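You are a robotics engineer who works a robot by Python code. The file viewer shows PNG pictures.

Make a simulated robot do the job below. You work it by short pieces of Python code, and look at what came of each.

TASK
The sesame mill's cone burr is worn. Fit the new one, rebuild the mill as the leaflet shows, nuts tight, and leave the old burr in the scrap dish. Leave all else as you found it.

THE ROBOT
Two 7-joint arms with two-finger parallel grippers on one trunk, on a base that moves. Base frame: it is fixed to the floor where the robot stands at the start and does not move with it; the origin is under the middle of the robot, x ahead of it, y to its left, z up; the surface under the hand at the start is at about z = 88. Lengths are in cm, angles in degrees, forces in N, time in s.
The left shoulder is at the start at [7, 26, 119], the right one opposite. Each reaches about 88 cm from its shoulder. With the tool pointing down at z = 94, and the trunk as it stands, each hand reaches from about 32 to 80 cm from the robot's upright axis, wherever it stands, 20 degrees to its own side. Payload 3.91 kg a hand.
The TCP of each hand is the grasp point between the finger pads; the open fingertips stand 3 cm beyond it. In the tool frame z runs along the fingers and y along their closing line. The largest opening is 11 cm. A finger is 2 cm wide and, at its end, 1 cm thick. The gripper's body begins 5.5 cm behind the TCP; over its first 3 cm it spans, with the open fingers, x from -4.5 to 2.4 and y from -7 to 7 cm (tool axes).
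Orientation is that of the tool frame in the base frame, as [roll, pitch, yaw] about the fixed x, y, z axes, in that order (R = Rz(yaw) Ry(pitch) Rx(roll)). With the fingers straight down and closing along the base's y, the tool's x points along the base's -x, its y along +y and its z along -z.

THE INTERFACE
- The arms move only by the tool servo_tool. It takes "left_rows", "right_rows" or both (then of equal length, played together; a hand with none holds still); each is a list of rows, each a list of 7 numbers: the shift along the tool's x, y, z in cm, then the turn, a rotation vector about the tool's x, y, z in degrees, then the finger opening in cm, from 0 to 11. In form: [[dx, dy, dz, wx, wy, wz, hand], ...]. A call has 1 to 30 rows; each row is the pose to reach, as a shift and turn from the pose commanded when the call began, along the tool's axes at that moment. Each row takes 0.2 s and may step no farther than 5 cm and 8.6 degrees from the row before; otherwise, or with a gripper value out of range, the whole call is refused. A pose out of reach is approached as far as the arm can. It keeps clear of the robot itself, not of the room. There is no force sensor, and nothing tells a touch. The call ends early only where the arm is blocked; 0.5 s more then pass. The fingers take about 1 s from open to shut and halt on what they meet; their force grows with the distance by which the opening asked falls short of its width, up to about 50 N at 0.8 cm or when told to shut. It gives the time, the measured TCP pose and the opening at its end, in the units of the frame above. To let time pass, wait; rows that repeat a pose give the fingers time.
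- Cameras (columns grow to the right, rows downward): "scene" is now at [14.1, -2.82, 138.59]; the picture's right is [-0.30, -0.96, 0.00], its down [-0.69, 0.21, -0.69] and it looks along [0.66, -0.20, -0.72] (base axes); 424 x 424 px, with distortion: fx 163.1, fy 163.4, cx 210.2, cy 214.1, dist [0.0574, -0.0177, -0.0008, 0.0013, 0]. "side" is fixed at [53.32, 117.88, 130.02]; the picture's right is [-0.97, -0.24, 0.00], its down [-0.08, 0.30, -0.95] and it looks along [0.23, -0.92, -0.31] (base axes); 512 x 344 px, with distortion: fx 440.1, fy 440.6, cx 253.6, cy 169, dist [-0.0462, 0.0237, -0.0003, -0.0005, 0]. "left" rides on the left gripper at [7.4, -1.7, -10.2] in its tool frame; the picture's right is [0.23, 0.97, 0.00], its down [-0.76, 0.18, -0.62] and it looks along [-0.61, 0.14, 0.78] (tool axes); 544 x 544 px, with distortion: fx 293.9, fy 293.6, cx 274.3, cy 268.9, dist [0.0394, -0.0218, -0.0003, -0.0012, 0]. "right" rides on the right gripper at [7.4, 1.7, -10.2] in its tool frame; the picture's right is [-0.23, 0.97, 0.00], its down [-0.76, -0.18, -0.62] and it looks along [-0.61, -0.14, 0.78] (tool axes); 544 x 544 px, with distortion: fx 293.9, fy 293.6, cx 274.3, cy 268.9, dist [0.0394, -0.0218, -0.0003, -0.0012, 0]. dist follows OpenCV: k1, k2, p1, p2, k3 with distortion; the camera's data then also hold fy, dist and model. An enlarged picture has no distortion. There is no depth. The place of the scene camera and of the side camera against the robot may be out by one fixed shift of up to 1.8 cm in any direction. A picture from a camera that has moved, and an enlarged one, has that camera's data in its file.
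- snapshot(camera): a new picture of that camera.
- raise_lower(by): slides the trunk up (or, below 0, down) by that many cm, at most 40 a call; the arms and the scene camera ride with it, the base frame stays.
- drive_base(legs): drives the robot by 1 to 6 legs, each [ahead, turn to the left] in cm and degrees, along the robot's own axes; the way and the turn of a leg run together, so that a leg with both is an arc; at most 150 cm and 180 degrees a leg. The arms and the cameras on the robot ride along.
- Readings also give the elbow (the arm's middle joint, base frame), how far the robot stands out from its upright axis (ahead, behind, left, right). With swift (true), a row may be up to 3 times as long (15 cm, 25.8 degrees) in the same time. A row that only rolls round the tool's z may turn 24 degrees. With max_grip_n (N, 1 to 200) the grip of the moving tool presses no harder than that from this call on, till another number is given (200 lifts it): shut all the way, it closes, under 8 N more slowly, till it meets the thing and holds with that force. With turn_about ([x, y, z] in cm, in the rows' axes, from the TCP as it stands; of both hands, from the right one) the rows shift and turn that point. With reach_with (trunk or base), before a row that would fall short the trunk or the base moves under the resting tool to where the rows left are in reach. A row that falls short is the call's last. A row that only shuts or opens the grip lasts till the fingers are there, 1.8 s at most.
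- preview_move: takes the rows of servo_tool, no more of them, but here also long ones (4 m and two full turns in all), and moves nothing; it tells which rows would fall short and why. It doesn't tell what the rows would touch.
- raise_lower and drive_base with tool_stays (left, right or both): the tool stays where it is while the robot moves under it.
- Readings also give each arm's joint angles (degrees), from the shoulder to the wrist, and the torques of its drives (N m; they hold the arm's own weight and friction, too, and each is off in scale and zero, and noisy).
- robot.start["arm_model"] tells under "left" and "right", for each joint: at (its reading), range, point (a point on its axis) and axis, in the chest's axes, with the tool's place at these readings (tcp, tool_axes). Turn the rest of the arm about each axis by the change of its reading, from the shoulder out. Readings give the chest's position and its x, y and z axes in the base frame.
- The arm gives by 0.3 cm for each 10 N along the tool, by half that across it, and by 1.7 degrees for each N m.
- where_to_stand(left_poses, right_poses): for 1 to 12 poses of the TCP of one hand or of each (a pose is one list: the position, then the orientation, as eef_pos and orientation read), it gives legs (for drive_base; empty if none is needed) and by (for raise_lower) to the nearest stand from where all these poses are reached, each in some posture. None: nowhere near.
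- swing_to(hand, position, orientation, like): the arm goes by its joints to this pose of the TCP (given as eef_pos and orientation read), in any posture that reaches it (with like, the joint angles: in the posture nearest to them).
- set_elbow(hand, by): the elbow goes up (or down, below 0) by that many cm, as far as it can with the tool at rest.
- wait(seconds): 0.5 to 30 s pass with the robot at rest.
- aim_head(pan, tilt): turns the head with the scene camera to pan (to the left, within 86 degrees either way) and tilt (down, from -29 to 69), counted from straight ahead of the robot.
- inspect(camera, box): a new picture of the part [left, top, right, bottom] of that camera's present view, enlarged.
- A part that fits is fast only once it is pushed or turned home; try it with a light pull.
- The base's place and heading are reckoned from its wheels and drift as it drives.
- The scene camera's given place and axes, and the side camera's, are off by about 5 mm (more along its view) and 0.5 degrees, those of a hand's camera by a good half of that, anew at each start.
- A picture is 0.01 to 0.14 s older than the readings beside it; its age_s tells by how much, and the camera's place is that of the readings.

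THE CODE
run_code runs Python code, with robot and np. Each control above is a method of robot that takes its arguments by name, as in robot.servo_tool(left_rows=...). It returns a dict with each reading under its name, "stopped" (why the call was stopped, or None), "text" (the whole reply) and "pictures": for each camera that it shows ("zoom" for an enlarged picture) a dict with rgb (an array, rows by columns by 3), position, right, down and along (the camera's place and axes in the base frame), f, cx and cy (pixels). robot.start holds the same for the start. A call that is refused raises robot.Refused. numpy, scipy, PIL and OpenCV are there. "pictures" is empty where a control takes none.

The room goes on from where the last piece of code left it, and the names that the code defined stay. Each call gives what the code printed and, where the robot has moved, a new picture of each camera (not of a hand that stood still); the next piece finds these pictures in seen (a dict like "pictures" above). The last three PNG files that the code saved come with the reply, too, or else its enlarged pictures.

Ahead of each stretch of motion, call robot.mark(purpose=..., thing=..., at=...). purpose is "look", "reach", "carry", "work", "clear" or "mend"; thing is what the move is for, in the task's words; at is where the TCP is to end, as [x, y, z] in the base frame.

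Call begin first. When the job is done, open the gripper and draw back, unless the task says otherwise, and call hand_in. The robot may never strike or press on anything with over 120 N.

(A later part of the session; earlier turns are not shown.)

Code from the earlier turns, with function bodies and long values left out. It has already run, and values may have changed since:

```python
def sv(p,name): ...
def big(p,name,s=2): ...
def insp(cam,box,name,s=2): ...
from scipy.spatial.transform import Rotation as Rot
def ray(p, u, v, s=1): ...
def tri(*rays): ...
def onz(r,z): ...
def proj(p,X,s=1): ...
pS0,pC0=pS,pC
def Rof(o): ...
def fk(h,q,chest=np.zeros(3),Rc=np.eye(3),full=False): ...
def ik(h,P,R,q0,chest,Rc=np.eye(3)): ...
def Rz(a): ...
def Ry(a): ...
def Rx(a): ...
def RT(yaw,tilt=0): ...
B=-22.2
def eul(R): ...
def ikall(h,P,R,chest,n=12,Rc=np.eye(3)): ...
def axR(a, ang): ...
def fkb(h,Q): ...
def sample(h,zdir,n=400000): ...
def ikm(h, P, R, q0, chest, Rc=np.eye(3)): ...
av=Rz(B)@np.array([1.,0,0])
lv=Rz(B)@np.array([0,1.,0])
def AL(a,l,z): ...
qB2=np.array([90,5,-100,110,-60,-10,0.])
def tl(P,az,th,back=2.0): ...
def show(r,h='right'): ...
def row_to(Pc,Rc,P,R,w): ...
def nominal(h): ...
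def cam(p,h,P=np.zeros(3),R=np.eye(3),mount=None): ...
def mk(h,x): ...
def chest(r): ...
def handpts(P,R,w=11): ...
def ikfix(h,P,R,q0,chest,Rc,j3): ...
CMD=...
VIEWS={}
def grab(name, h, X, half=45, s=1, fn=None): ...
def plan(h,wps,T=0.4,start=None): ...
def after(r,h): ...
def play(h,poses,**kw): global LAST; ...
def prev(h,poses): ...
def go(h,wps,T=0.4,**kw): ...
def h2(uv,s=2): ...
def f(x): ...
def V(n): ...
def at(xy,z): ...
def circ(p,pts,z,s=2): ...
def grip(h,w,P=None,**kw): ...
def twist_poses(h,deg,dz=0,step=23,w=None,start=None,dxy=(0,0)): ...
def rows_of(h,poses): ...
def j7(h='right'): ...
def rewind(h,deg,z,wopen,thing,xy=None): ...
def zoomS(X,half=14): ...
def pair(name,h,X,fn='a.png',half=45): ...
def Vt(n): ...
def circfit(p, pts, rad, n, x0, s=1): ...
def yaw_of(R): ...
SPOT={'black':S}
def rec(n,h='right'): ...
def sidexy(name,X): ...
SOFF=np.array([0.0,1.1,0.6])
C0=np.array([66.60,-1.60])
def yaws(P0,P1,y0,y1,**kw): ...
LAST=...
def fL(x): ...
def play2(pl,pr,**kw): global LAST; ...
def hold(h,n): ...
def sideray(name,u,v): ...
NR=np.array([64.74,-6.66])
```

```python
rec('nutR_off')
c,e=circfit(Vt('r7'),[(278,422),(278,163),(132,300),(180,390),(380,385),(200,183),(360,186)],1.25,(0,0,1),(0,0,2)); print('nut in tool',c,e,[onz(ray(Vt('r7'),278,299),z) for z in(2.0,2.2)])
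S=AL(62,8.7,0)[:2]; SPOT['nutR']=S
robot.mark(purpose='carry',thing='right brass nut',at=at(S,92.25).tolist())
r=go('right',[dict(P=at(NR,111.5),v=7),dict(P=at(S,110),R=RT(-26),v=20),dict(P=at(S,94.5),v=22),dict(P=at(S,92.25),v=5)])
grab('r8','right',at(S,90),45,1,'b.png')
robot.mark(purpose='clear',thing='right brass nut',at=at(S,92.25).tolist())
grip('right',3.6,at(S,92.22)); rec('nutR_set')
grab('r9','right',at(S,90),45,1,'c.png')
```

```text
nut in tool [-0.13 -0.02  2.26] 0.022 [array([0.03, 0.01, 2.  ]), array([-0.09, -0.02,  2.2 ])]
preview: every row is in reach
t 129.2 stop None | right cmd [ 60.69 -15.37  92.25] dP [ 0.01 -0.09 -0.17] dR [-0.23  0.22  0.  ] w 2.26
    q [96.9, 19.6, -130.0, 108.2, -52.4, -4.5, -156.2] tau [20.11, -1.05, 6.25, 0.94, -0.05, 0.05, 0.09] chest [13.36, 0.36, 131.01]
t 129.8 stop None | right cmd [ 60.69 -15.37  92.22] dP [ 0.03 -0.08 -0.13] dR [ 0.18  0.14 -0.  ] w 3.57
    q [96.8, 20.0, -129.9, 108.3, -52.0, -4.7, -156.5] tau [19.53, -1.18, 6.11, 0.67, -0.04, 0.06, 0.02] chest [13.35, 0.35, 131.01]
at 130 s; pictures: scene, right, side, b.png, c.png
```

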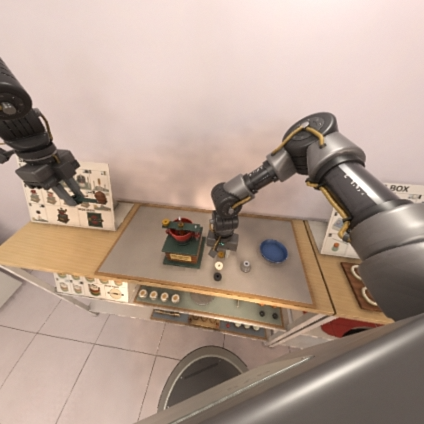

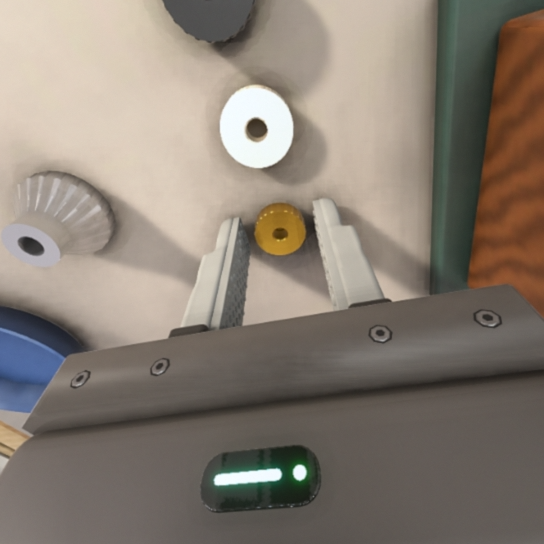

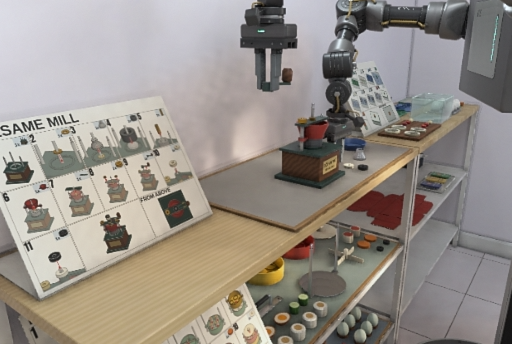

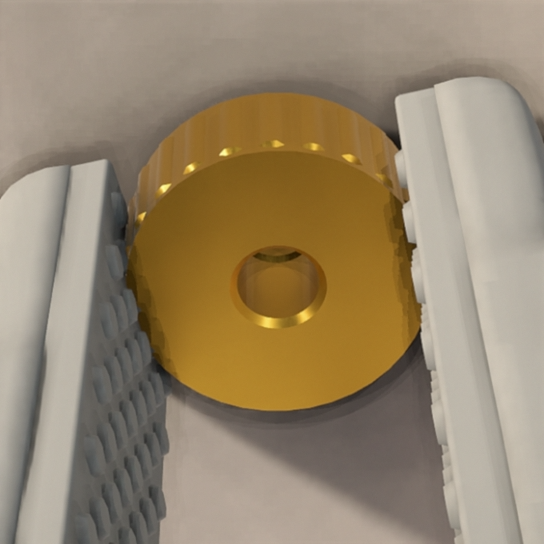

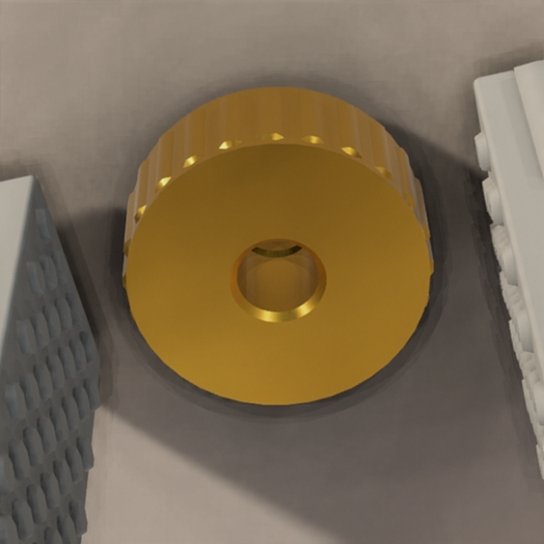

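```python
NL=np.array([68.66,3.38])
robot.mark(purpose='reach',thing='left brass nut',at=at(NL,108.5).tolist())
wps=[dict(P=at(S,95),v=12),dict(P=at(S,101),v=22)]+yaws(at(S,101),at(S,115.5),-26,-160)+yaws(at(S,115.5),at(NL,115.5),-160,-310)+yaws(at(NL,115.5),at(NL,110.8),-310,-350,v=9)
r=go('right',wps,swift=True)
pair('q1','right',at(NL,106.3),half=45)
```

```text
preview: every row is in reach
t 134.4 stop None | right cmd [ 68.66   3.38 110.8 ] dP [ 0.06 -0.05 -0.25] dR [-0.15  0.28 -0.1 ] w 3.57
    q [107.8, -4.0, -109.9, 74.9, -74.3, 22.8, 162.2] tau [21.95, 1.74, 6.18, -2.05, -0.19, 0.18, 0.02] chest [13.31, 0.35, 131.12]
at 134 s; pictures: scene, right, side, a.png
```

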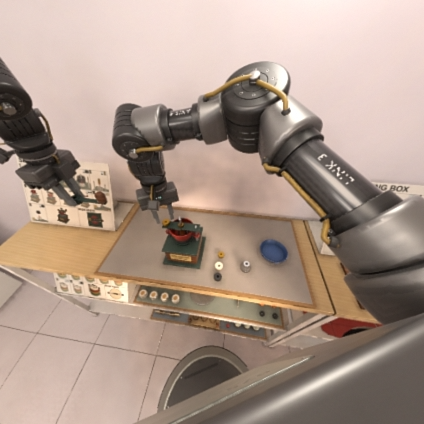

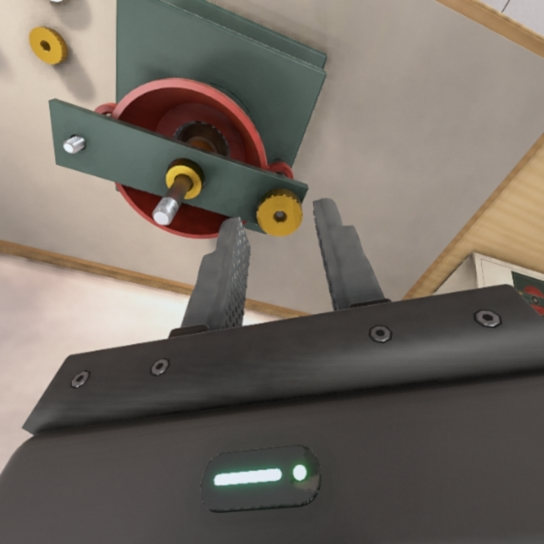

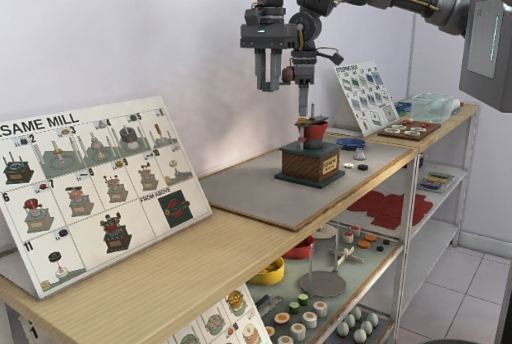

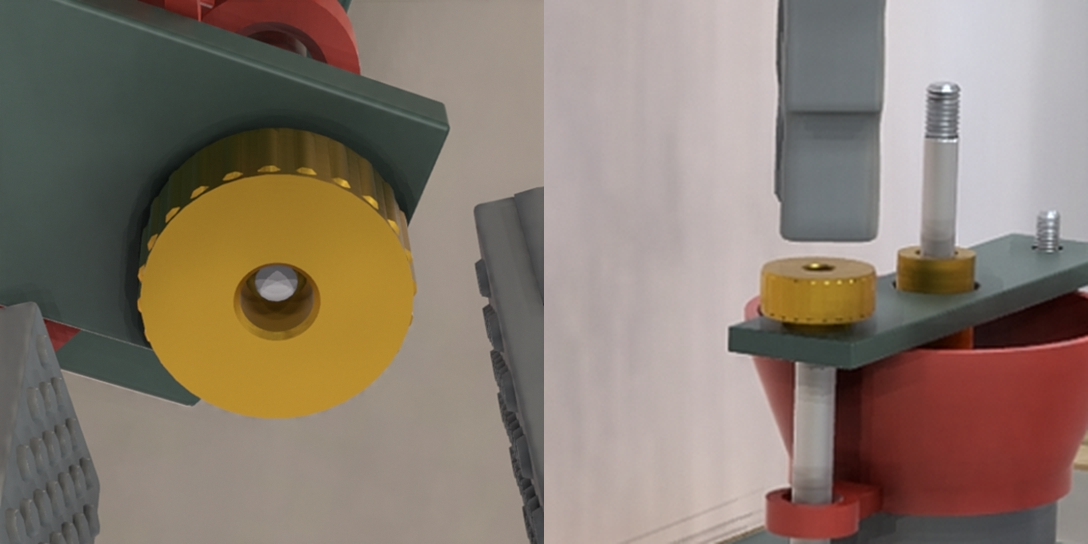

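```python
P,R,w=CMD['right']
print('near outer',sidexy('q1',[P+R@np.array([x,2.6,3]) for x in(-1,1)]),'obs 782..876,241')
print(tri(sideray('q1',818,267),ray(V('q1'),277,302)))
for z in (106.3,106.4,106.5,106.6): print(z,onz(ray(V('q1'),277,302),z),circ(V('q1'),[(143,300),(413,295),(278,418),(278,173)],z,1))
g=grab('q1b','right',at(C0,108),60,1,'a.png'); g=grab('q1c','right',at(NR,105.5),45,1,'b.png')
```

```text
near outer [[780.62 229.98]
 [874.03 231.27]] obs 782..876,241
(array([ 68.78,   3.4 , 106.52]), [0.06, 0.06])
106.3 [ 68.97   3.4  106.3 ] (array([68.96,  3.41]), np.float64(1.277), np.float64(0.01))
106.4 [ 68.91   3.4  106.4 ] (array([68.91,  3.41]), np.float64(1.269), np.float64(0.01))
106.5 [ 68.86   3.4  106.5 ] (array([68.85,  3.41]), np.float64(1.26), np.float64(0.01))
106.6 [ 68.81   3.4  106.6 ] (array([68.8 ,  3.41]), np.float64(1.252), np.float64(0.01))
at 134 s; pictures: a.png, b.png
```

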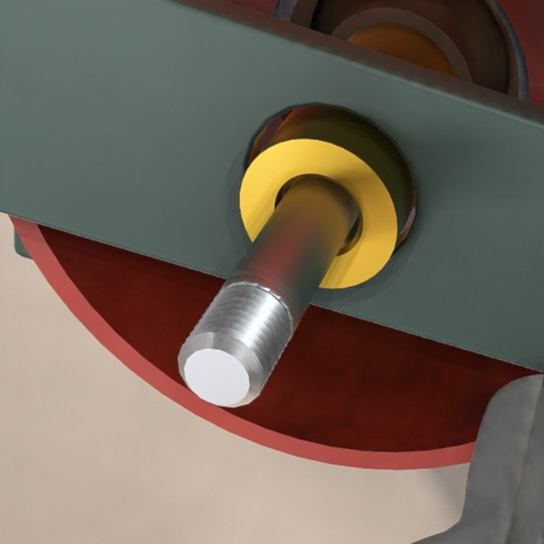

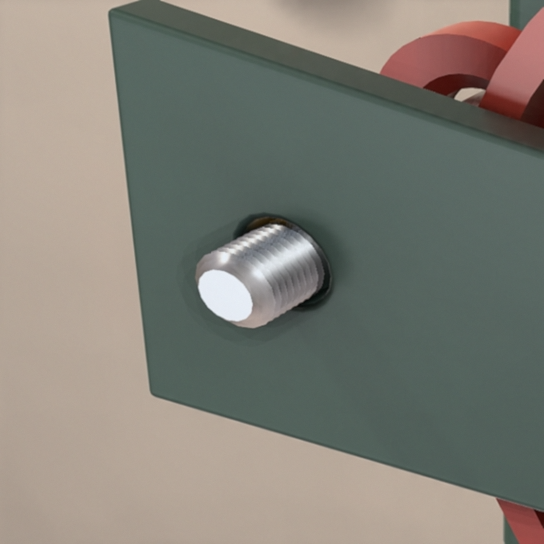

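```python
def actual(h,r=None):
    r=r or LAST; P,R,_=CMD[h]
    Pm=np.array(r[h+'_eef_pos']); Rm=Rof(r[h+'_orientation'])
    return P+0.75*(Pm-P), Rot.from_rotvec(0.6*Rot.from_matrix(Rm@R.T).as_rotvec()).as_matrix()@R
def grab(name,h,X,half=45,s=1,fn=None):
    P,R=actual(h); full=cam(robot.start['pictures'][h],h,*CMD[h][:2])
    u,v=proj(full,X)[0]; u=min(max(u,half),544-half); v=min(max(v,half),544-half)
    p=robot.inspect(camera=h,box=[int(u-half),int(v-half),int(u+half),int(v+half)])['pictures']['zoom']
    p=cam(p,h,P,R); p['P']=P.copy(); p['R']=R.copy(); p['h']=h; VIEWS[name]=p
    if fn: big(p,fn,s)
    return p
NL=np.array([68.74,3.40])
robot.mark(purpose='reach',thing='left brass nut',at=at(NL,108.68).tolist())
ps=plan('right',[dict(P=at(NL,108.68),v=6)]); ps.append((ps[-1][0],ps[-1][1],0))
r=play('right',ps,max_grip_n=200)
pair('q2','right',at(NL,106.5),'b.png')
robot.mark(purpose='work',thing='left brass nut: unscrew',at=at(NL,108.8).tolist())
tw=twist_poses('right',18,0,step=9)[:2]; tw+=twist_poses('right',328-abs(yaw_of(tw[-1][1])-10),0.12,start=tw[-1])
r=play('right',tw)
pair('q3','right',at(NL,106.5))
```

```text
t 136.1 stop None | right cmd [ 68.74   3.4  108.68] dP [ 0.01  0.03 -0.04] dR [-0.15  0.28  0.  ] w 2.35
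    q [105.6, -4.0, -110.4, 74.8, -73.3, 20.8, 162.2] tau [22.12, 1.88, 6.44, -2.33, -0.32, -0.01, 0.03] chest [13.28, 0.39, 131.12]
t 140.1 stop None | right cmd [ 68.74   3.4  108.8 ] dP [-0.07  0.05 -0.15] dR [ 0.09 -0.04 -0.2 ] w 2.35
    q [116.9, -8.8, -131.8, 81.4, -47.1, 32.6, -151.8] tau [23.06, 3.95, 5.1, -4.98, -0.07, -0.36, -0.03] chest [13.38, 0.43, 130.95]
at 140 s; pictures: scene, right, side, b.png, a.png
```

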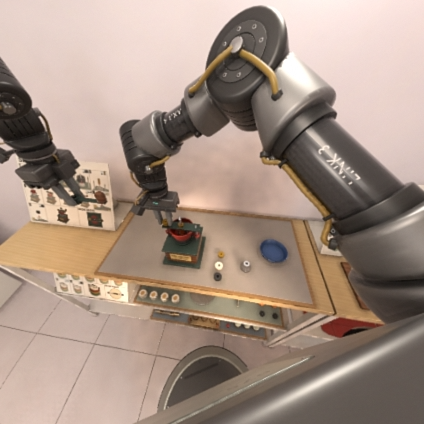

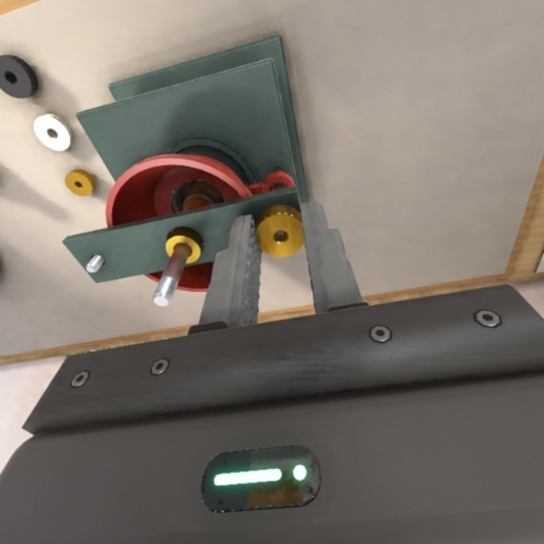

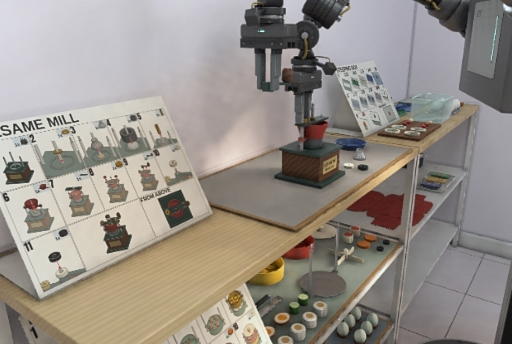

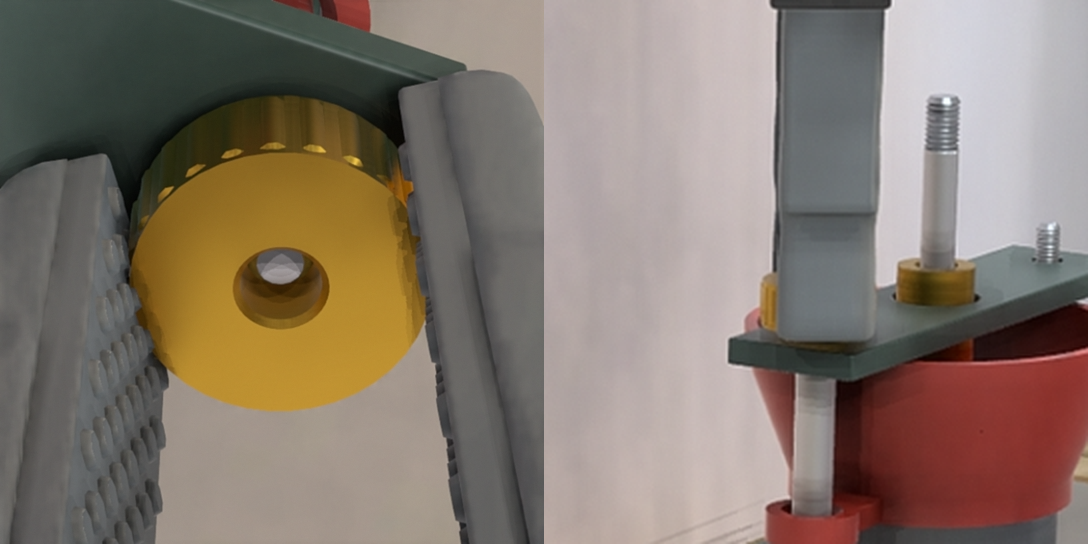

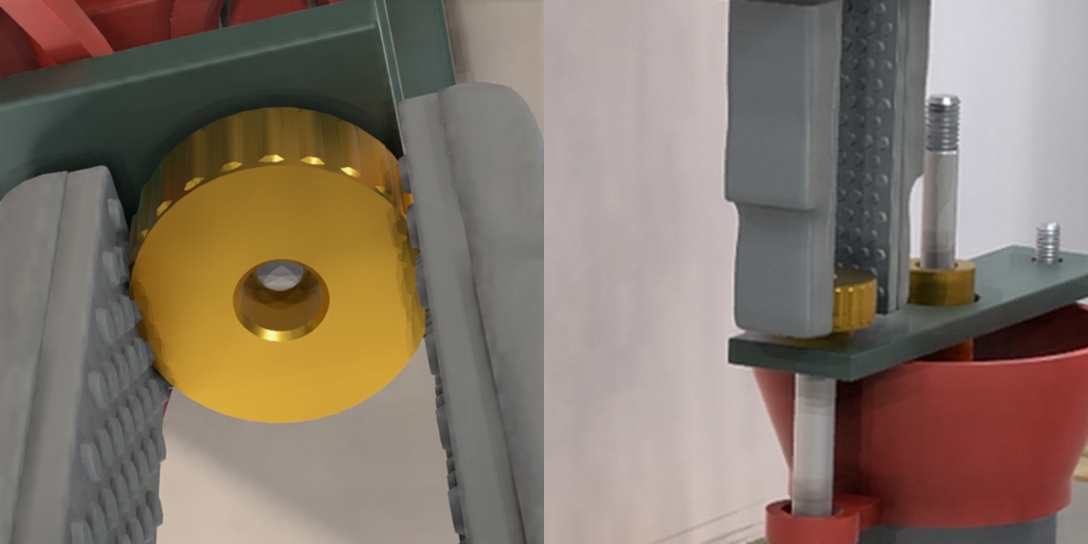

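```python
NL=np.array([68.78,3.41])
for i in range(1,5):
    r=rewind('right',-326,108.68+0.09*i,3.6,'left brass nut: unscrew',NL)
    r=play('right',twist_poses('right',326,0.09 if i<4 else 0.26))
    if i==3: pair('q4','right',at(NL,106.8),'b.png')
pair('q5','right',at(NL,106.8))
```

```text
t 144.9 stop None | right cmd [ 68.78   3.41 108.77] dP [-0.08 -0.05  0.05] dR [-0.29 -0.06 -0.2 ] w 2.29
    q [105.4, -4.3, -109.7, 74.1, -74.4, 20.3, 159.9] tau [21.7, 0.91, 8.25, -1.32, 0.67, 0.28, 0.0] chest [13.51, 0.36, 131.13]
t 148.6 stop None | right cmd [ 68.78   3.41 108.86] dP [ 0.06 -0.11  0.04] dR [ 0.02 -0.22  0.1 ] w 2.27
    q [116.9, -8.7, -131.5, 81.2, -47.7, 32.5, -152.4] tau [20.69, 2.4, 5.48, -2.83, 0.14, 0.4, 0.11] chest [13.53, 0.39, 131.08]
t 153.1 stop None | right cmd [ 68.78   3.41 108.86] dP [ 0.07 -0.12 -0.19] dR [-0.22  0.06 -0.1 ] w 2.26
    q [105.4, -4.2, -109.8, 74.2, -74.1, 20.4, 159.8] tau [22.49, 1.32, 6.48, -1.99, -0.1, 0.12, 0.06] chest [13.37, 0.47, 131.18]
t 156.7 stop None | right cmd [ 68.78   3.41 108.95] dP [ 0.05 -0.03 -0.06] dR [-0.11 -0.28 -0.1 ] w 2.28
    q [116.3, -8.3, -130.3, 81.0, -49.4, 31.9, -153.1] tau [22.94, 3.16, 6.2, -3.86, 0.18, 0.43, 0.02] chest [13.43, 0.41, 131.2]
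t 161.7 stop None | right cmd [ 68.78   3.41 108.95] dP [ 0.    0.08 -0.02] dR [-0.17 -0.14 -0.1 ] w 2.28
    q [105.5, -4.2, -109.4, 74.1, -74.6, 20.3, 159.7] tau [21.36, 0.46, 6.9, -1.43, 0.27, 0.32, -0.01] chest [13.32, 0.48, 131.1]
t 165.3 stop None | right cmd [ 68.78   3.41 109.04] dP [ 0.12 -0.09  0.11] dR [-0.08 -0.19 -0.1 ] w 2.27
    q [117.9, -9.3, -133.0, 81.6, -45.7, 33.3, -151.1] tau [20.27, 3.07, 5.2, -2.53, 0.08, 0.37, 0.05] chest [13.37, 0.49, 131.07]
t 170.1 stop None | right cmd [ 68.78   3.41 109.04] dP [-0.02 -0.13 -0.08] dR [-0.29 -0.06 -0.2 ] w 2.29
    q [106.1, -4.3, -110.6, 74.8, -73.3, 21.1, 160.6] tau [21.93, 1.39, 7.65, -1.14, 0.4, 0.2, -0.03] chest [13.34, 0.48, 131.08]
t 173.7 stop None | right cmd [ 68.78   3.41 109.3 ] dP [-0.12  0.06 -0.01] dR [ 0.06 -0.13  0.  ] w 2.29
    q [118.0, -9.2, -132.9, 81.6, -45.7, 33.6, -151.2] tau [21.19, 4.61, 4.85, -3.92, -0.21, 0.18, 0.08] chest [13.38, 0.37, 131.04]
at 174 s; pictures: scene, right, side, b.png, a.png
```

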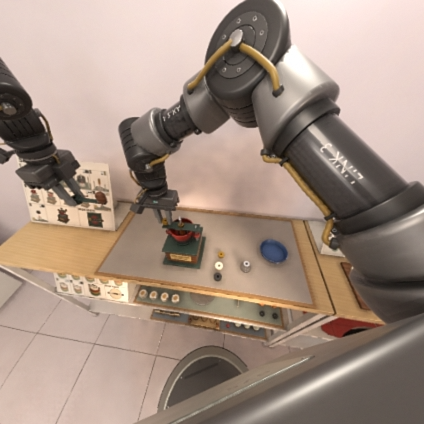

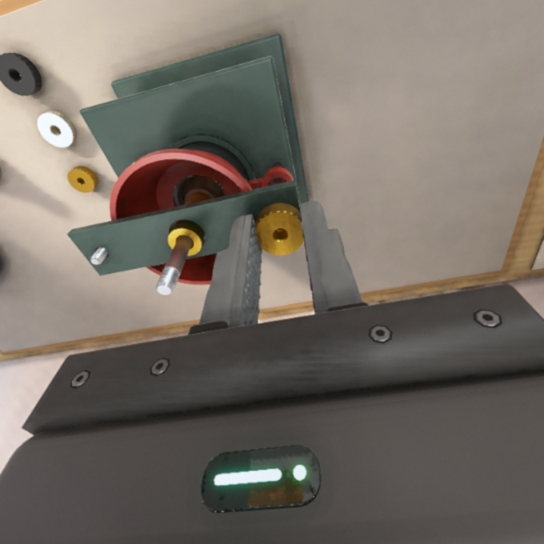

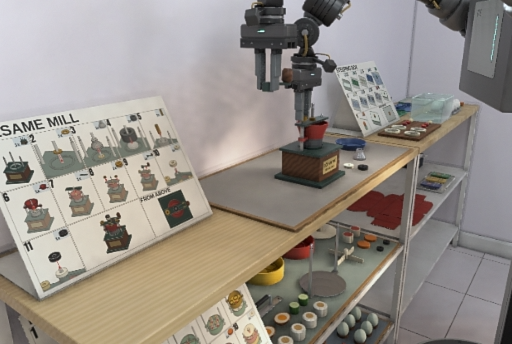

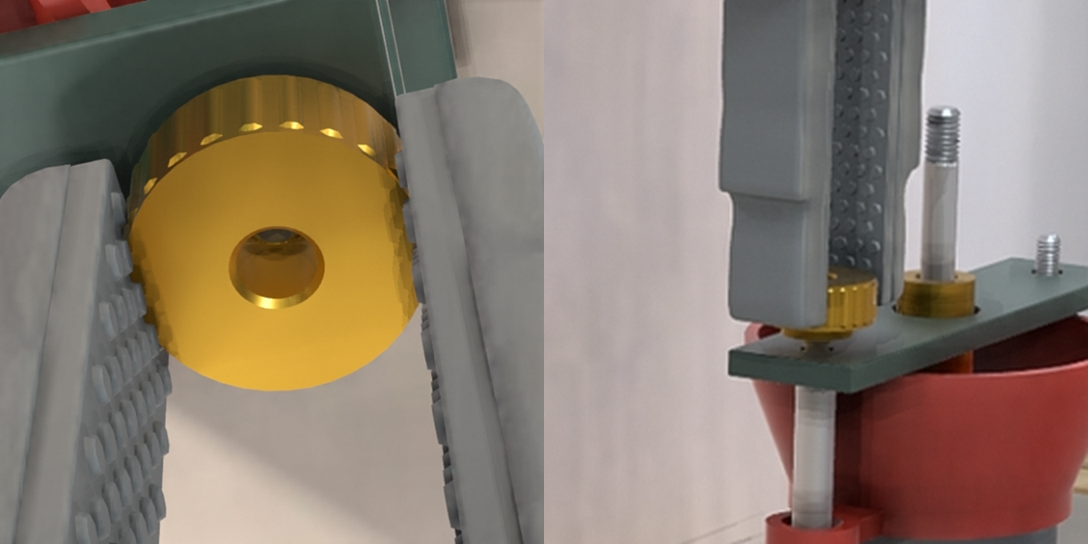

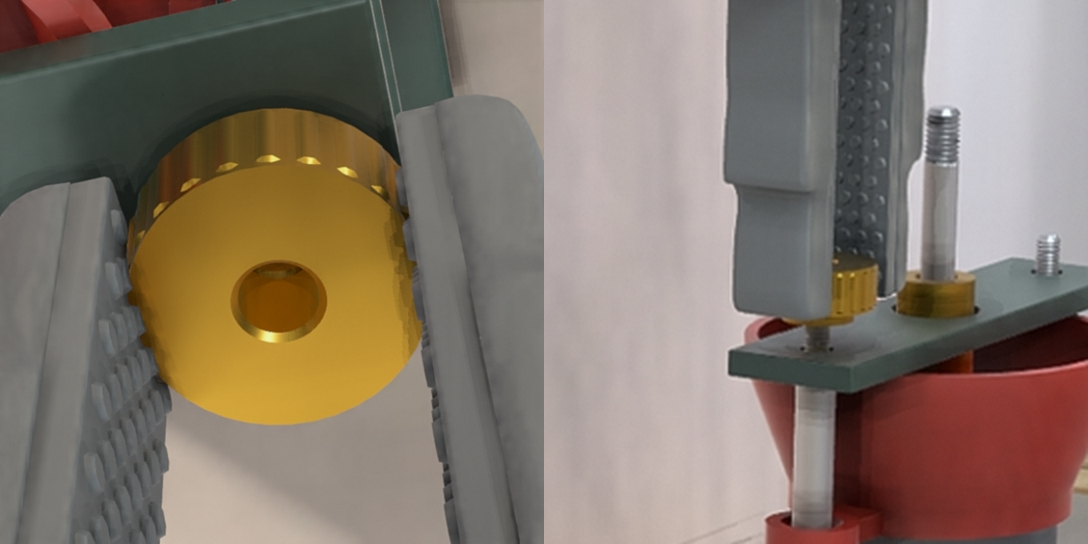

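```python
rec('nutL_off')
c,e=circfit(Vt('q5'),[(279,425),(279,164),(133,300),(180,392),(380,388),(200,185),(360,188)],1.25,(0,0,1),(0,0,2)); print('nut in tool',c,e)
S=AL(66.6,8.7,0)[:2]; SPOT['nutL']=S
robot.mark(purpose='carry',thing='left brass nut',at=at(S,92.25).tolist())
M=AL(66.5,14,0)[:2]
r=go('right',[dict(P=at(NL,111.5),v=7),dict(P=at(NL,115.3),v=15),dict(P=at(M,115),R=RT(-30),v=22),dict(P=at(S,110),R=RT(-35),v=22),dict(P=at(S,94.5),v=22),dict(P=at(S,92.25),v=5)])
grab('q8','right',at(S,90),45,1,'b.png')
robot.mark(purpose='clear',thing='left brass nut',at=at(S,92.25).tolist())
grip('right',3.6,at(S,92.22)); rec('nutL_set')
grab('q9','right',at(S,90),45,1,'c.png')
```

```text
nut in tool [-0.1  -0.    2.25] 0.027
preview: every row is in reach
t 177.5 stop None | right cmd [ 64.95 -17.11  92.25] dP [-0.03  0.18 -0.09] dR [-0.06 -0.08 -0.1 ] w 2.29
    q [97.7, 20.3, -131.5, 100.0, -50.7, 0.9, -154.4] tau [20.73, -0.76, 6.41, 0.42, -0.11, 0.02, 0.07] chest [13.38, 0.39, 130.89]
t 178.0 stop None | right cmd [ 64.95 -17.11  92.22] dP [-0.02  0.19 -0.09] dR [-0.06 -0.08 -0.1 ] w 3.61
    q [97.6, 20.3, -131.5, 99.9, -50.7, 1.0, -154.4] tau [21.09, -0.88, 6.23, 0.49, -0.15, 0.11, 0.05] chest [13.38, 0.39, 130.89]
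at 178 s; pictures: scene, right, side, b.png, c.png
```

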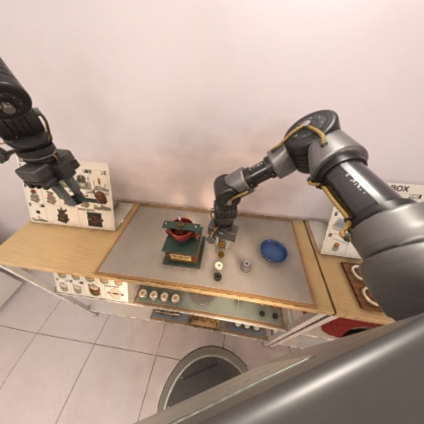

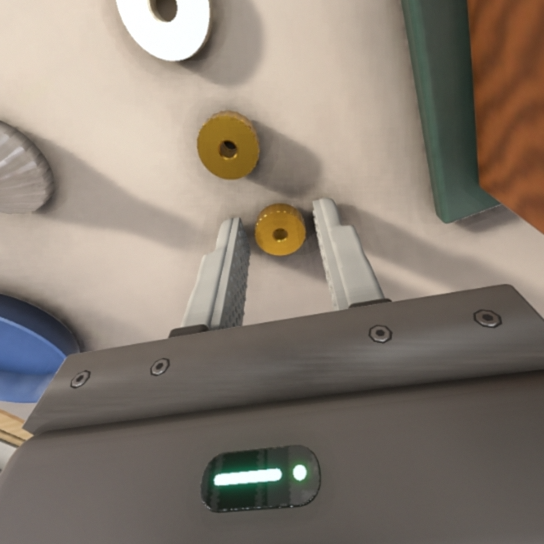

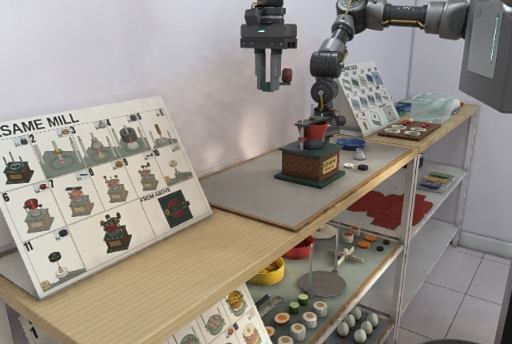

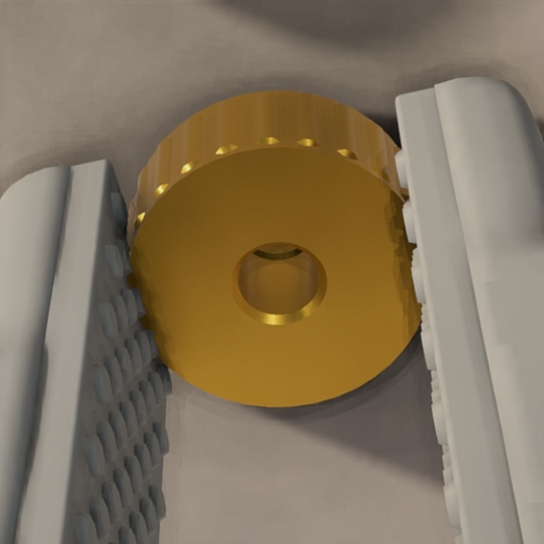

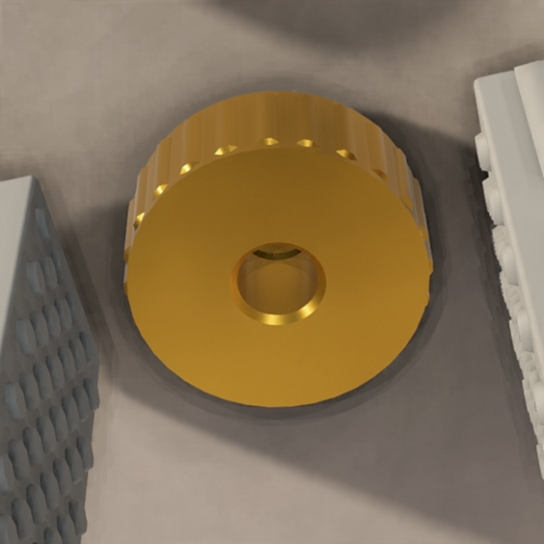

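```python
CC=np.array([66.70,-1.62])
pSx=dict(pS0); pSx['position']=np.array(pS0['position'])-SOFF
def zfront(v,rad,u=480):
    # height of a circle's nearest point seen at row v (2x picture) in the first side zoom
    o,d=ray(pSx,u,v,2); n=(o[:2]-CC); D=np.linalg.norm(n)-rad
    return o[2]+d[2]*D/np.linalg.norm(d[:2])
for n,v,rad in [('hopper rim top',385,4.3),('hopper bottom',547,3.15),('collar top',643,3.45),('collar bottom',661,3.5),('crank hub bottom',296,1.2)]: print(n,round(zfront(v,rad),2))
ch,Rc=chest(LAST)
def boxes(w):
    b=[((-2.4,-7,-9),(2.4,7,-5.5)),((-4.5,-3,-10.5),(-2.4,3,-6.4)),((-3.5,-5,-14),(3.5,5,-9)),((6.2,0,-12.5),(10,3.6,-9.3))]
    for s in(-1,1):
        for x,t,z0,z1 in[(1.0,1.05,0.2,3),(1.15,1.5,-4,0.2),(1.4,1.7,-5.5,-4)]:
            y=sorted([s*w/2,s*(w/2+t)]); b.append(((-x,y[0],z0),(x,y[1],z1)))
    return b
def clear(P,R,w,rods):
    out=[]
    for xy,z0,z1,rad in rods:
        pts=(np.array([at(xy,z) for z in np.linspace(z0,z1,60)])-P)@R
        out.append(round(min(np.linalg.norm(np.maximum(0,np.maximum(np.array(lo)-pts,pts-np.array(hi))),axis=1).min() for lo,hi in boxes(w))-rad,2))
    return out
RODS=[(CC,101.2,109.8,0.4),(NR,97.6,104.8,0.47),(NL,97.6,104.8,0.47),(NR,104.8,106.05,0.3),(NL,104.8,106.05,0.3)]
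for az,th in [(0,30),(0,35),(0,42),(6,30),(6,36),(10,30),(10,36),(90,22),(90,26),(70,24)]:
    Pp,R=tl(at(CC,99.45),B+az,th,2.2)
    ms=[ikm('right',Pp+[0,0,dz],R,qB2,ch,Rc) for dz in (0,13)]
    print('ring',az,th,'clear',clear(Pp,R,6.6,RODS),'margin',[(round(m[2]),round(m[1],1)) for m in ms])
for az,th in [(25,28),(35,28),(35,33),(45,30),(90,28)]:
    Pp,R=tl(at(CC,100.6),B+az,th,2.3)
    ms=[ikm('right',Pp+[0,0,dz],R,qB2,ch,Rc) for dz in (0,13)]
    print('burr',az,th,'clear',clear(Pp,R,3.1,RODS),'margin',[(round(m[2]),round(m[1],1)) for m in ms])
pl=cam(seen.get('left',robot.snapshot(camera='left')['pictures']['left']),'left',*CMD['left'][:2])
for uv in [(492,137),(523,112),(505,135),(395,290)]:
    X=onz(ray(pl,*uv),88.3); print(uv,X@av,X@lv)
```

```text
hopper rim top 104.64
hopper bottom 100.54
collar top 98.3
collar bottom 97.88
crank hub bottom 106.09
ring 0 30 clear [np.float64(1.37), np.float64(0.14), np.float64(0.17), np.float64(1.41), np.float64(1.38)] margin [(12, np.float64(0.0)), (14, np.float64(0.0))]
ring 0 35 clear [np.float64(2.05), np.float64(0.2), np.float64(0.21), np.float64(1.78), np.float64(1.74)] margin [(8, np.float64(0.0)), (11, np.float64(0.0))]
ring 0 42 clear [np.float64(2.9), np.float64(0.37), np.float64(0.35), np.float64(2.27), np.float64(2.23)] margin [(3, np.float64(0.0)), (7, np.float64(0.0))]
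ring 6 30 clear [np.float64(1.37), np.float64(0.12), np.float64(0.38), np.float64(0.96), np.float64(1.83)] margin [(14, np.float64(0.0)), (16, np.float64(0.0))]
ring 6 36 clear [np.float64(2.18), np.float64(0.12), np.float64(0.57), np.float64(1.41), np.float64(2.25)] margin [(10, np.float64(0.0)), (13, np.float64(0.0))]
ring 10 30 clear [np.float64(1.37), np.float64(0.07), np.float64(0.54), np.float64(0.66), np.float64(2.13)] margin [(15, np.float64(0.0)), (17, np.float64(0.0))]
ring 10 36 clear [np.float64(2.18), np.float64(0.07), np.float64(0.54), np.float64(1.11), np.float64(2.53)] margin [(11, np.float64(0.0)), (14, np.float64(0.0))]
ring 90 22 clear [np.float64(0.26), np.float64(0.47), np.float64(4.87), np.float64(-0.16), np.float64(5.97)] margin [(35, np.float64(0.0)), (31, np.float64(0.0))]
ring 90 26 clear [np.float64(0.82), np.float64(0.06), np.float64(4.85), np.float64(-0.3), np.float64(6.5)] margin [(37, np.float64(0.0)), (31, np.float64(0.0))]
ring 70 24 clear [np.float64(0.54), np.float64(0.29), np.float64(3.68), np.float64(-0.3), np.float64(5.59)] margin [(33, np.float64(0.0)), (28, np.float64(0.0))]
burr 25 28 clear [np.float64(1.14), np.float64(1.42), np.float64(2.11), np.float64(1.45), np.float64(3.13)] margin [(22, np.float64(0.0)), (24, np.float64(0.0))]
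burr 35 28 clear [np.float64(1.14), np.float64(0.96), np.float64(2.2), np.float64(0.93), np.float64(3.56)] margin [(24, np.float64(0.0)), (27, np.float64(0.0))]
burr 35 33 clear [np.float64(1.15), np.float64(0.96), np.float64(2.19), np.float64(0.93), np.float64(3.73)] margin [(23, np.float64(0.0)), (24, np.float64(0.0))]
burr 45 30 clear [np.float64(1.15), np.float64(0.37), np.float64(2.45), np.float64(0.34), np.float64(4.09)] margin [(27, np.float64(0.0)), (25, np.float64(0.0))]
burr 90 28 clear [np.float64(1.14), np.float64(1.13), np.float64(4.03), np.float64(0.15), np.float64(5.61)] margin [(36, np.float64(0.0)), (32, np.float64(0.0))]
(492, 137) 87.0028226822854 55.14401014081118
(523, 112) 88.78542713500394 58.62047195667281
(505, 135) 88.49280031641605 55.750442128467895
(395, 290) 87.90535691726107 27.13436986803348
at 178 s; pictures: none, as the robot has not moved
```

```python
YB=np.degrees(np.arctan2(*(NL-NR)[::-1]))+180-360; print(YB)
robot.mark(purpose='reach',thing='bridge',at=at(CC,107.9).tolist())
S=SPOT['nutL']; M=AL(65,14,0)[:2]
r=go('right',[dict(P=at(S,95),v=12),dict(P=at(S,110),R=RT(-70),v=22),dict(P=at(M,114.8),R=RT(-88),v=22),dict(P=at(CC,115),R=RT(YB),w=4.3,v=20),dict(P=at(CC,109.3),v=9)])
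g=grab('g1','right',at(CC+2.5*lv[:2],105.3),110,2,'b.png')
pair('g1b','right',at(CC,105.3),half=55)
```

```text
-111.86024476895432
preview: every row is in reach
t 181.7 stop None | right cmd [ 66.7   -1.62 109.3 ] dP [-0.06  0.   -0.05] dR [0.17 0.15 0.06] w 4.3
    q [109.5, 4.2, -113.1, 90.0, -68.2, 19.6, -69.3] tau [20.83, 1.88, 7.19, -1.46, -0.06, 0.0, 0.08] chest [13.4, 0.43, 130.97]
at 182 s; pictures: scene, right, side, b.png, a.png
```

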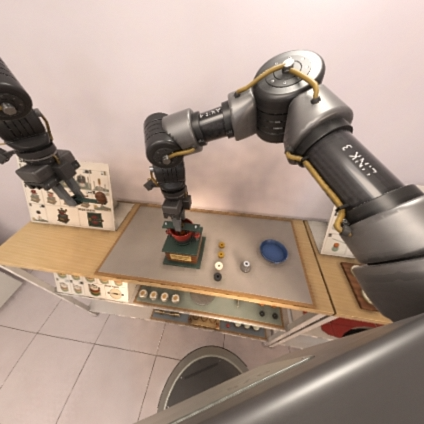

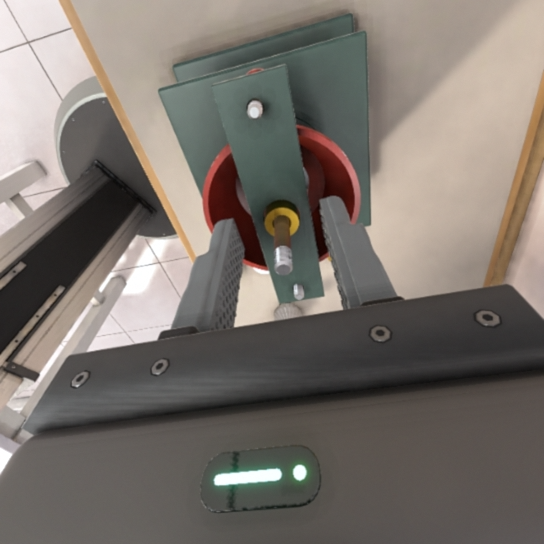

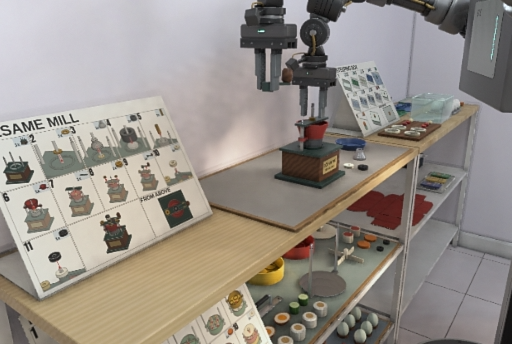

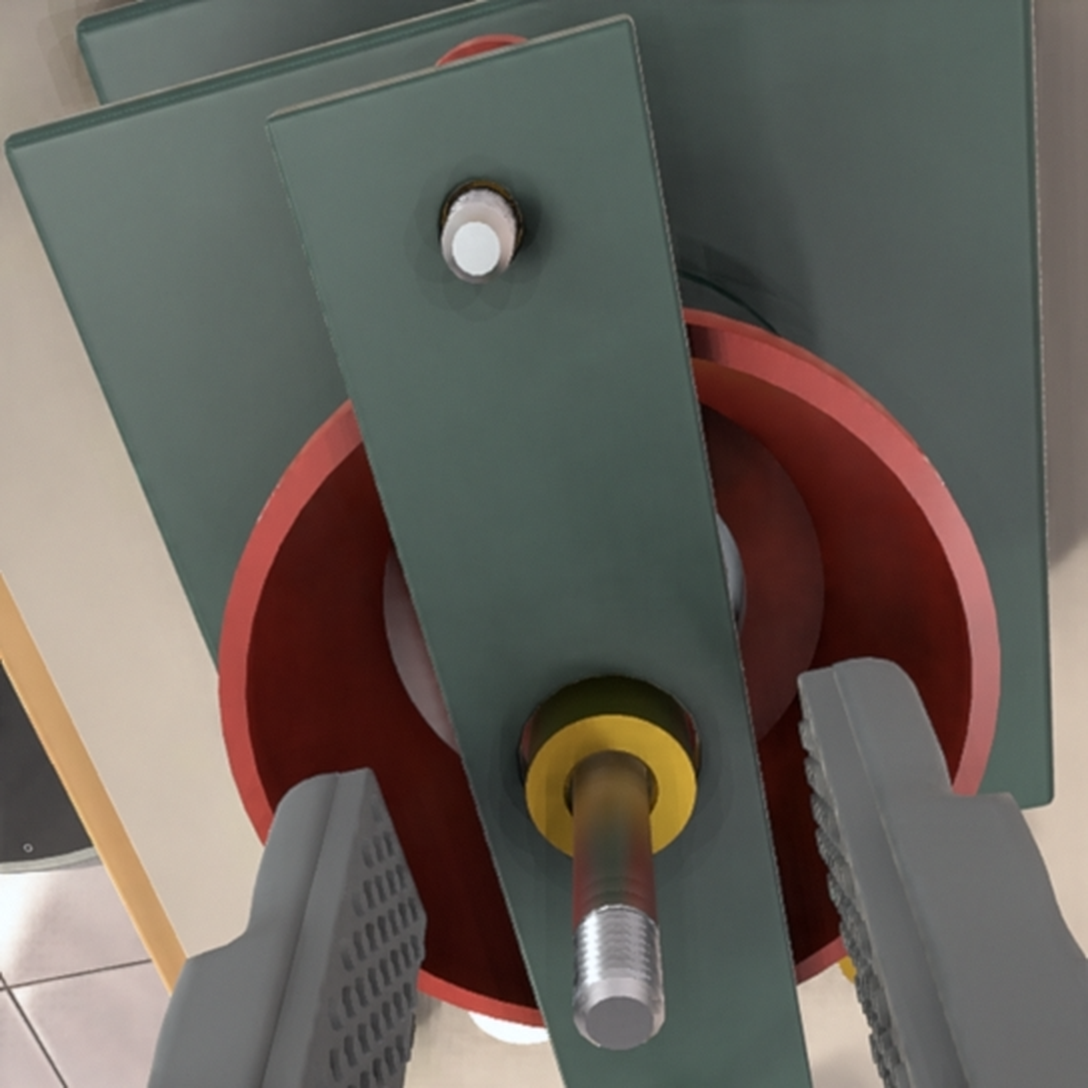

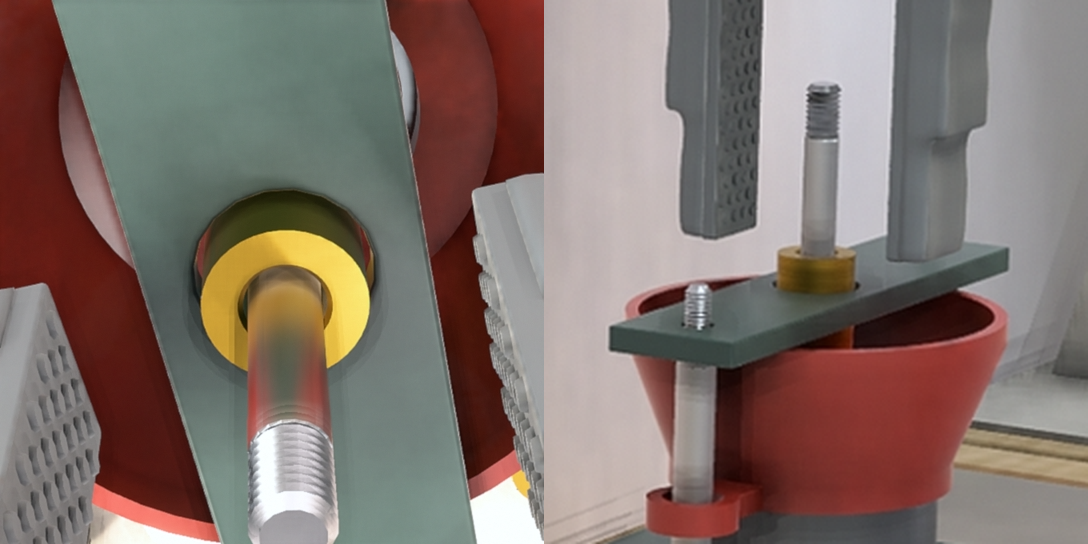

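```python
p=Vt('g1')
for z in (3.9,4.0,4.1):
    print(z,[onz(ray(p,*uv,2),z)[:2] for uv in [(268,122),(566,1085),(633,20),(810,1085),(481,222),(610,755)]])
P,R=actual('right')
print('tips',sidexy('g1b',[P+R@np.array([x,y,3]) for y in(-2.22,2.22) for x in(-1,1)]))
for n,uv,xy in [('bridge top near-left corner',(734,340),CC+6.6*lv[:2]-1.5*av[:2]),('bridge bottom',(734,367),CC+6.6*lv[:2]-1.5*av[:2]),('stud L tip',(697,285),NL),('shaft tip',(824,84),CC),('sleeve top',(818,252),CC)]:
    o,d=sideray('g1b',*uv); t=np.linalg.norm(xy-o[:2])/np.linalg.norm(d[:2]); print(n,o+d*t)
```

```text
3.9 [array([ 6.55, -1.38]), array([-4.47, -1.47]), array([6.53, 1.76]), array([-5.2 ,  1.62]), array([5.41, 0.16]), array([0.08, 0.13])]
4.0 [array([ 6.54, -1.4 ]), array([-4.55, -1.49]), array([6.52, 1.76]), array([-5.29,  1.62]), array([5.4 , 0.15]), array([0.02, 0.12])]
4.1 [array([ 6.53, -1.42]), array([-4.64, -1.51]), array([6.52, 1.76]), array([-5.38,  1.62]), array([5.38, 0.14]), array([-0.03,  0.11])]
tips [[927.44 242.72]
 [885.84 256.62]
 [756.62 221.32]
 [713.68 234.66]]
bridge top near-left corner [ 67.68   5.04 105.25]
bridge bottom [ 67.66   5.04 104.65]
stud L tip [ 68.76   3.41 106.08]
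shaft tip [ 66.71  -1.62 109.81]
sleeve top [ 66.69  -1.62 105.96]
at 182 s; pictures: none, as the robot has not moved
```

```python
YB=-112.2; CB=np.array([66.78,-1.66])
ps=plan('right',[dict(P=at(CB,107.8),R=RT(YB),v=6)]); ps.append((ps[-1][0],ps[-1][1],0))
r=play('right',ps,max_grip_n=35); rec('bridge_off')
grab('g2','right',at(CC+2.5*lv[:2],105.3),110,2,'b.png')
pair('g2b','right',at(CC,105.3),half=55)
```

```text
t 184.2 stop None | right cmd [ 66.78  -1.66 107.8 ] dP [-0.09  0.14 -0.04] dR [ 0.15 -0.17 -0.3 ] w 3.16
    q [109.1, 3.9, -114.8, 90.4, -66.3, 18.7, -68.1] tau [20.55, 1.35, 6.57, -2.09, -0.22, 0.06, 0.03] chest [13.38, 0.37, 130.74]
at 184 s; pictures: scene, right, side, b.png, a.png
```

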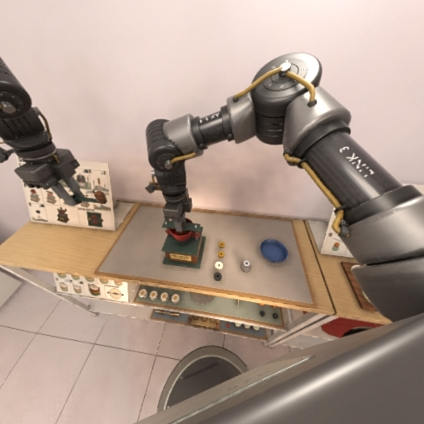

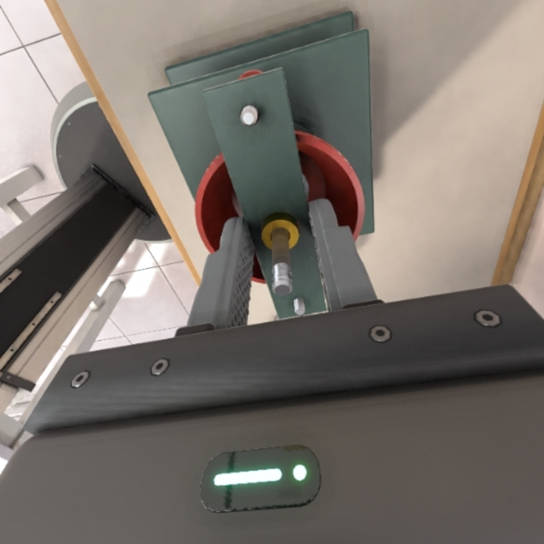

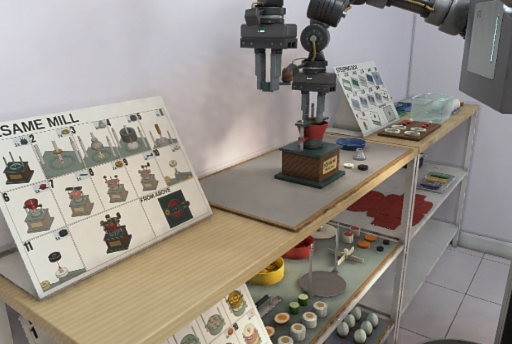

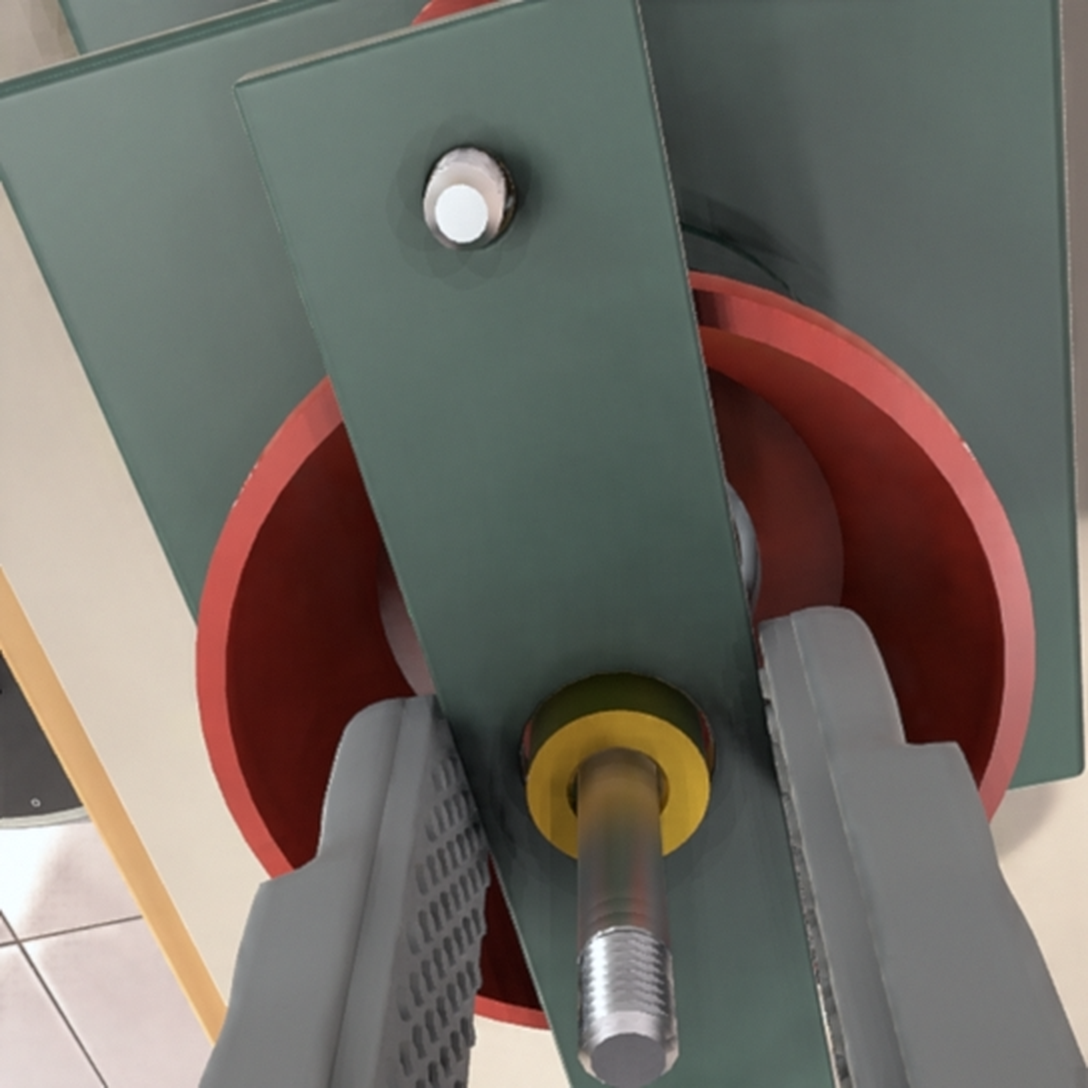

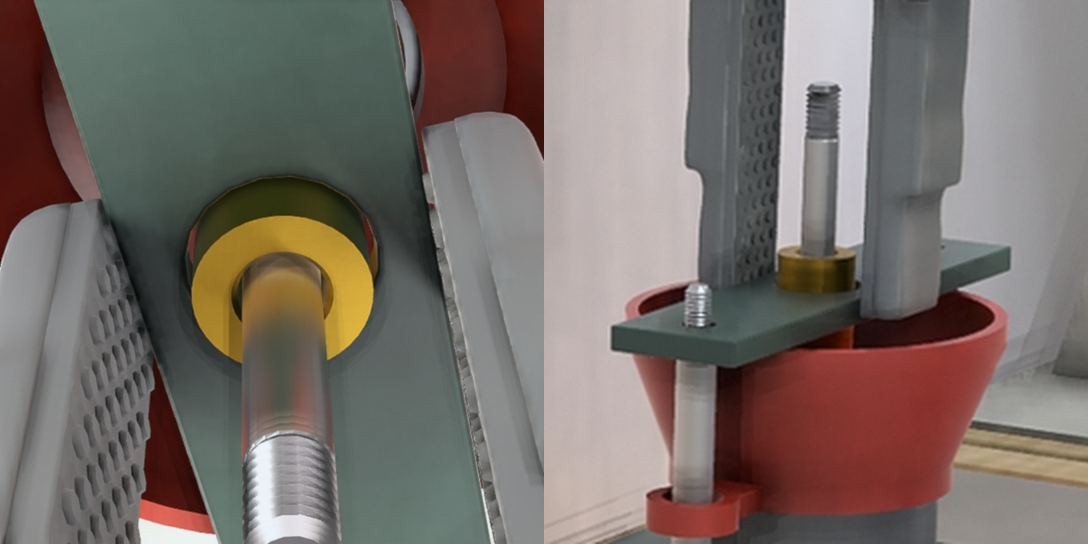

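```python
ZM=88.7
S=AL(78.3,7,0)[:2]; SPOT['bridge']=S
robot.mark(purpose='carry',thing='bridge',at=at(S,91.9).tolist())
M=AL(74,11,0)[:2]
r=go('right',[dict(P=at(CB,109.8),v=4),dict(P=at(CB,115.8),v=10),dict(P=at(M,115),v=20),dict(P=at(S,108),v=22),dict(P=at(S,94.2),v=22),dict(P=at(S,91.92),v=5)])
grab('g3','right',at(S+2.5*lv[:2],89.3),110,1,'b.png')
```

```text
preview: every row is in reach
t 188.5 stop None | right cmd [ 75.14 -23.1   91.92] dP [-0.06 -0.04  0.12] dR [-0.19  0.08 -0.1 ] w 3.16
    q [92.2, 22.4, -126.1, 72.9, -56.7, 11.7, -101.2] tau [23.42, -0.89, 6.28, -1.71, -0.06, 0.03, 0.08] chest [13.35, 0.36, 131.01]
at 189 s; pictures: scene, right, side, b.png
```

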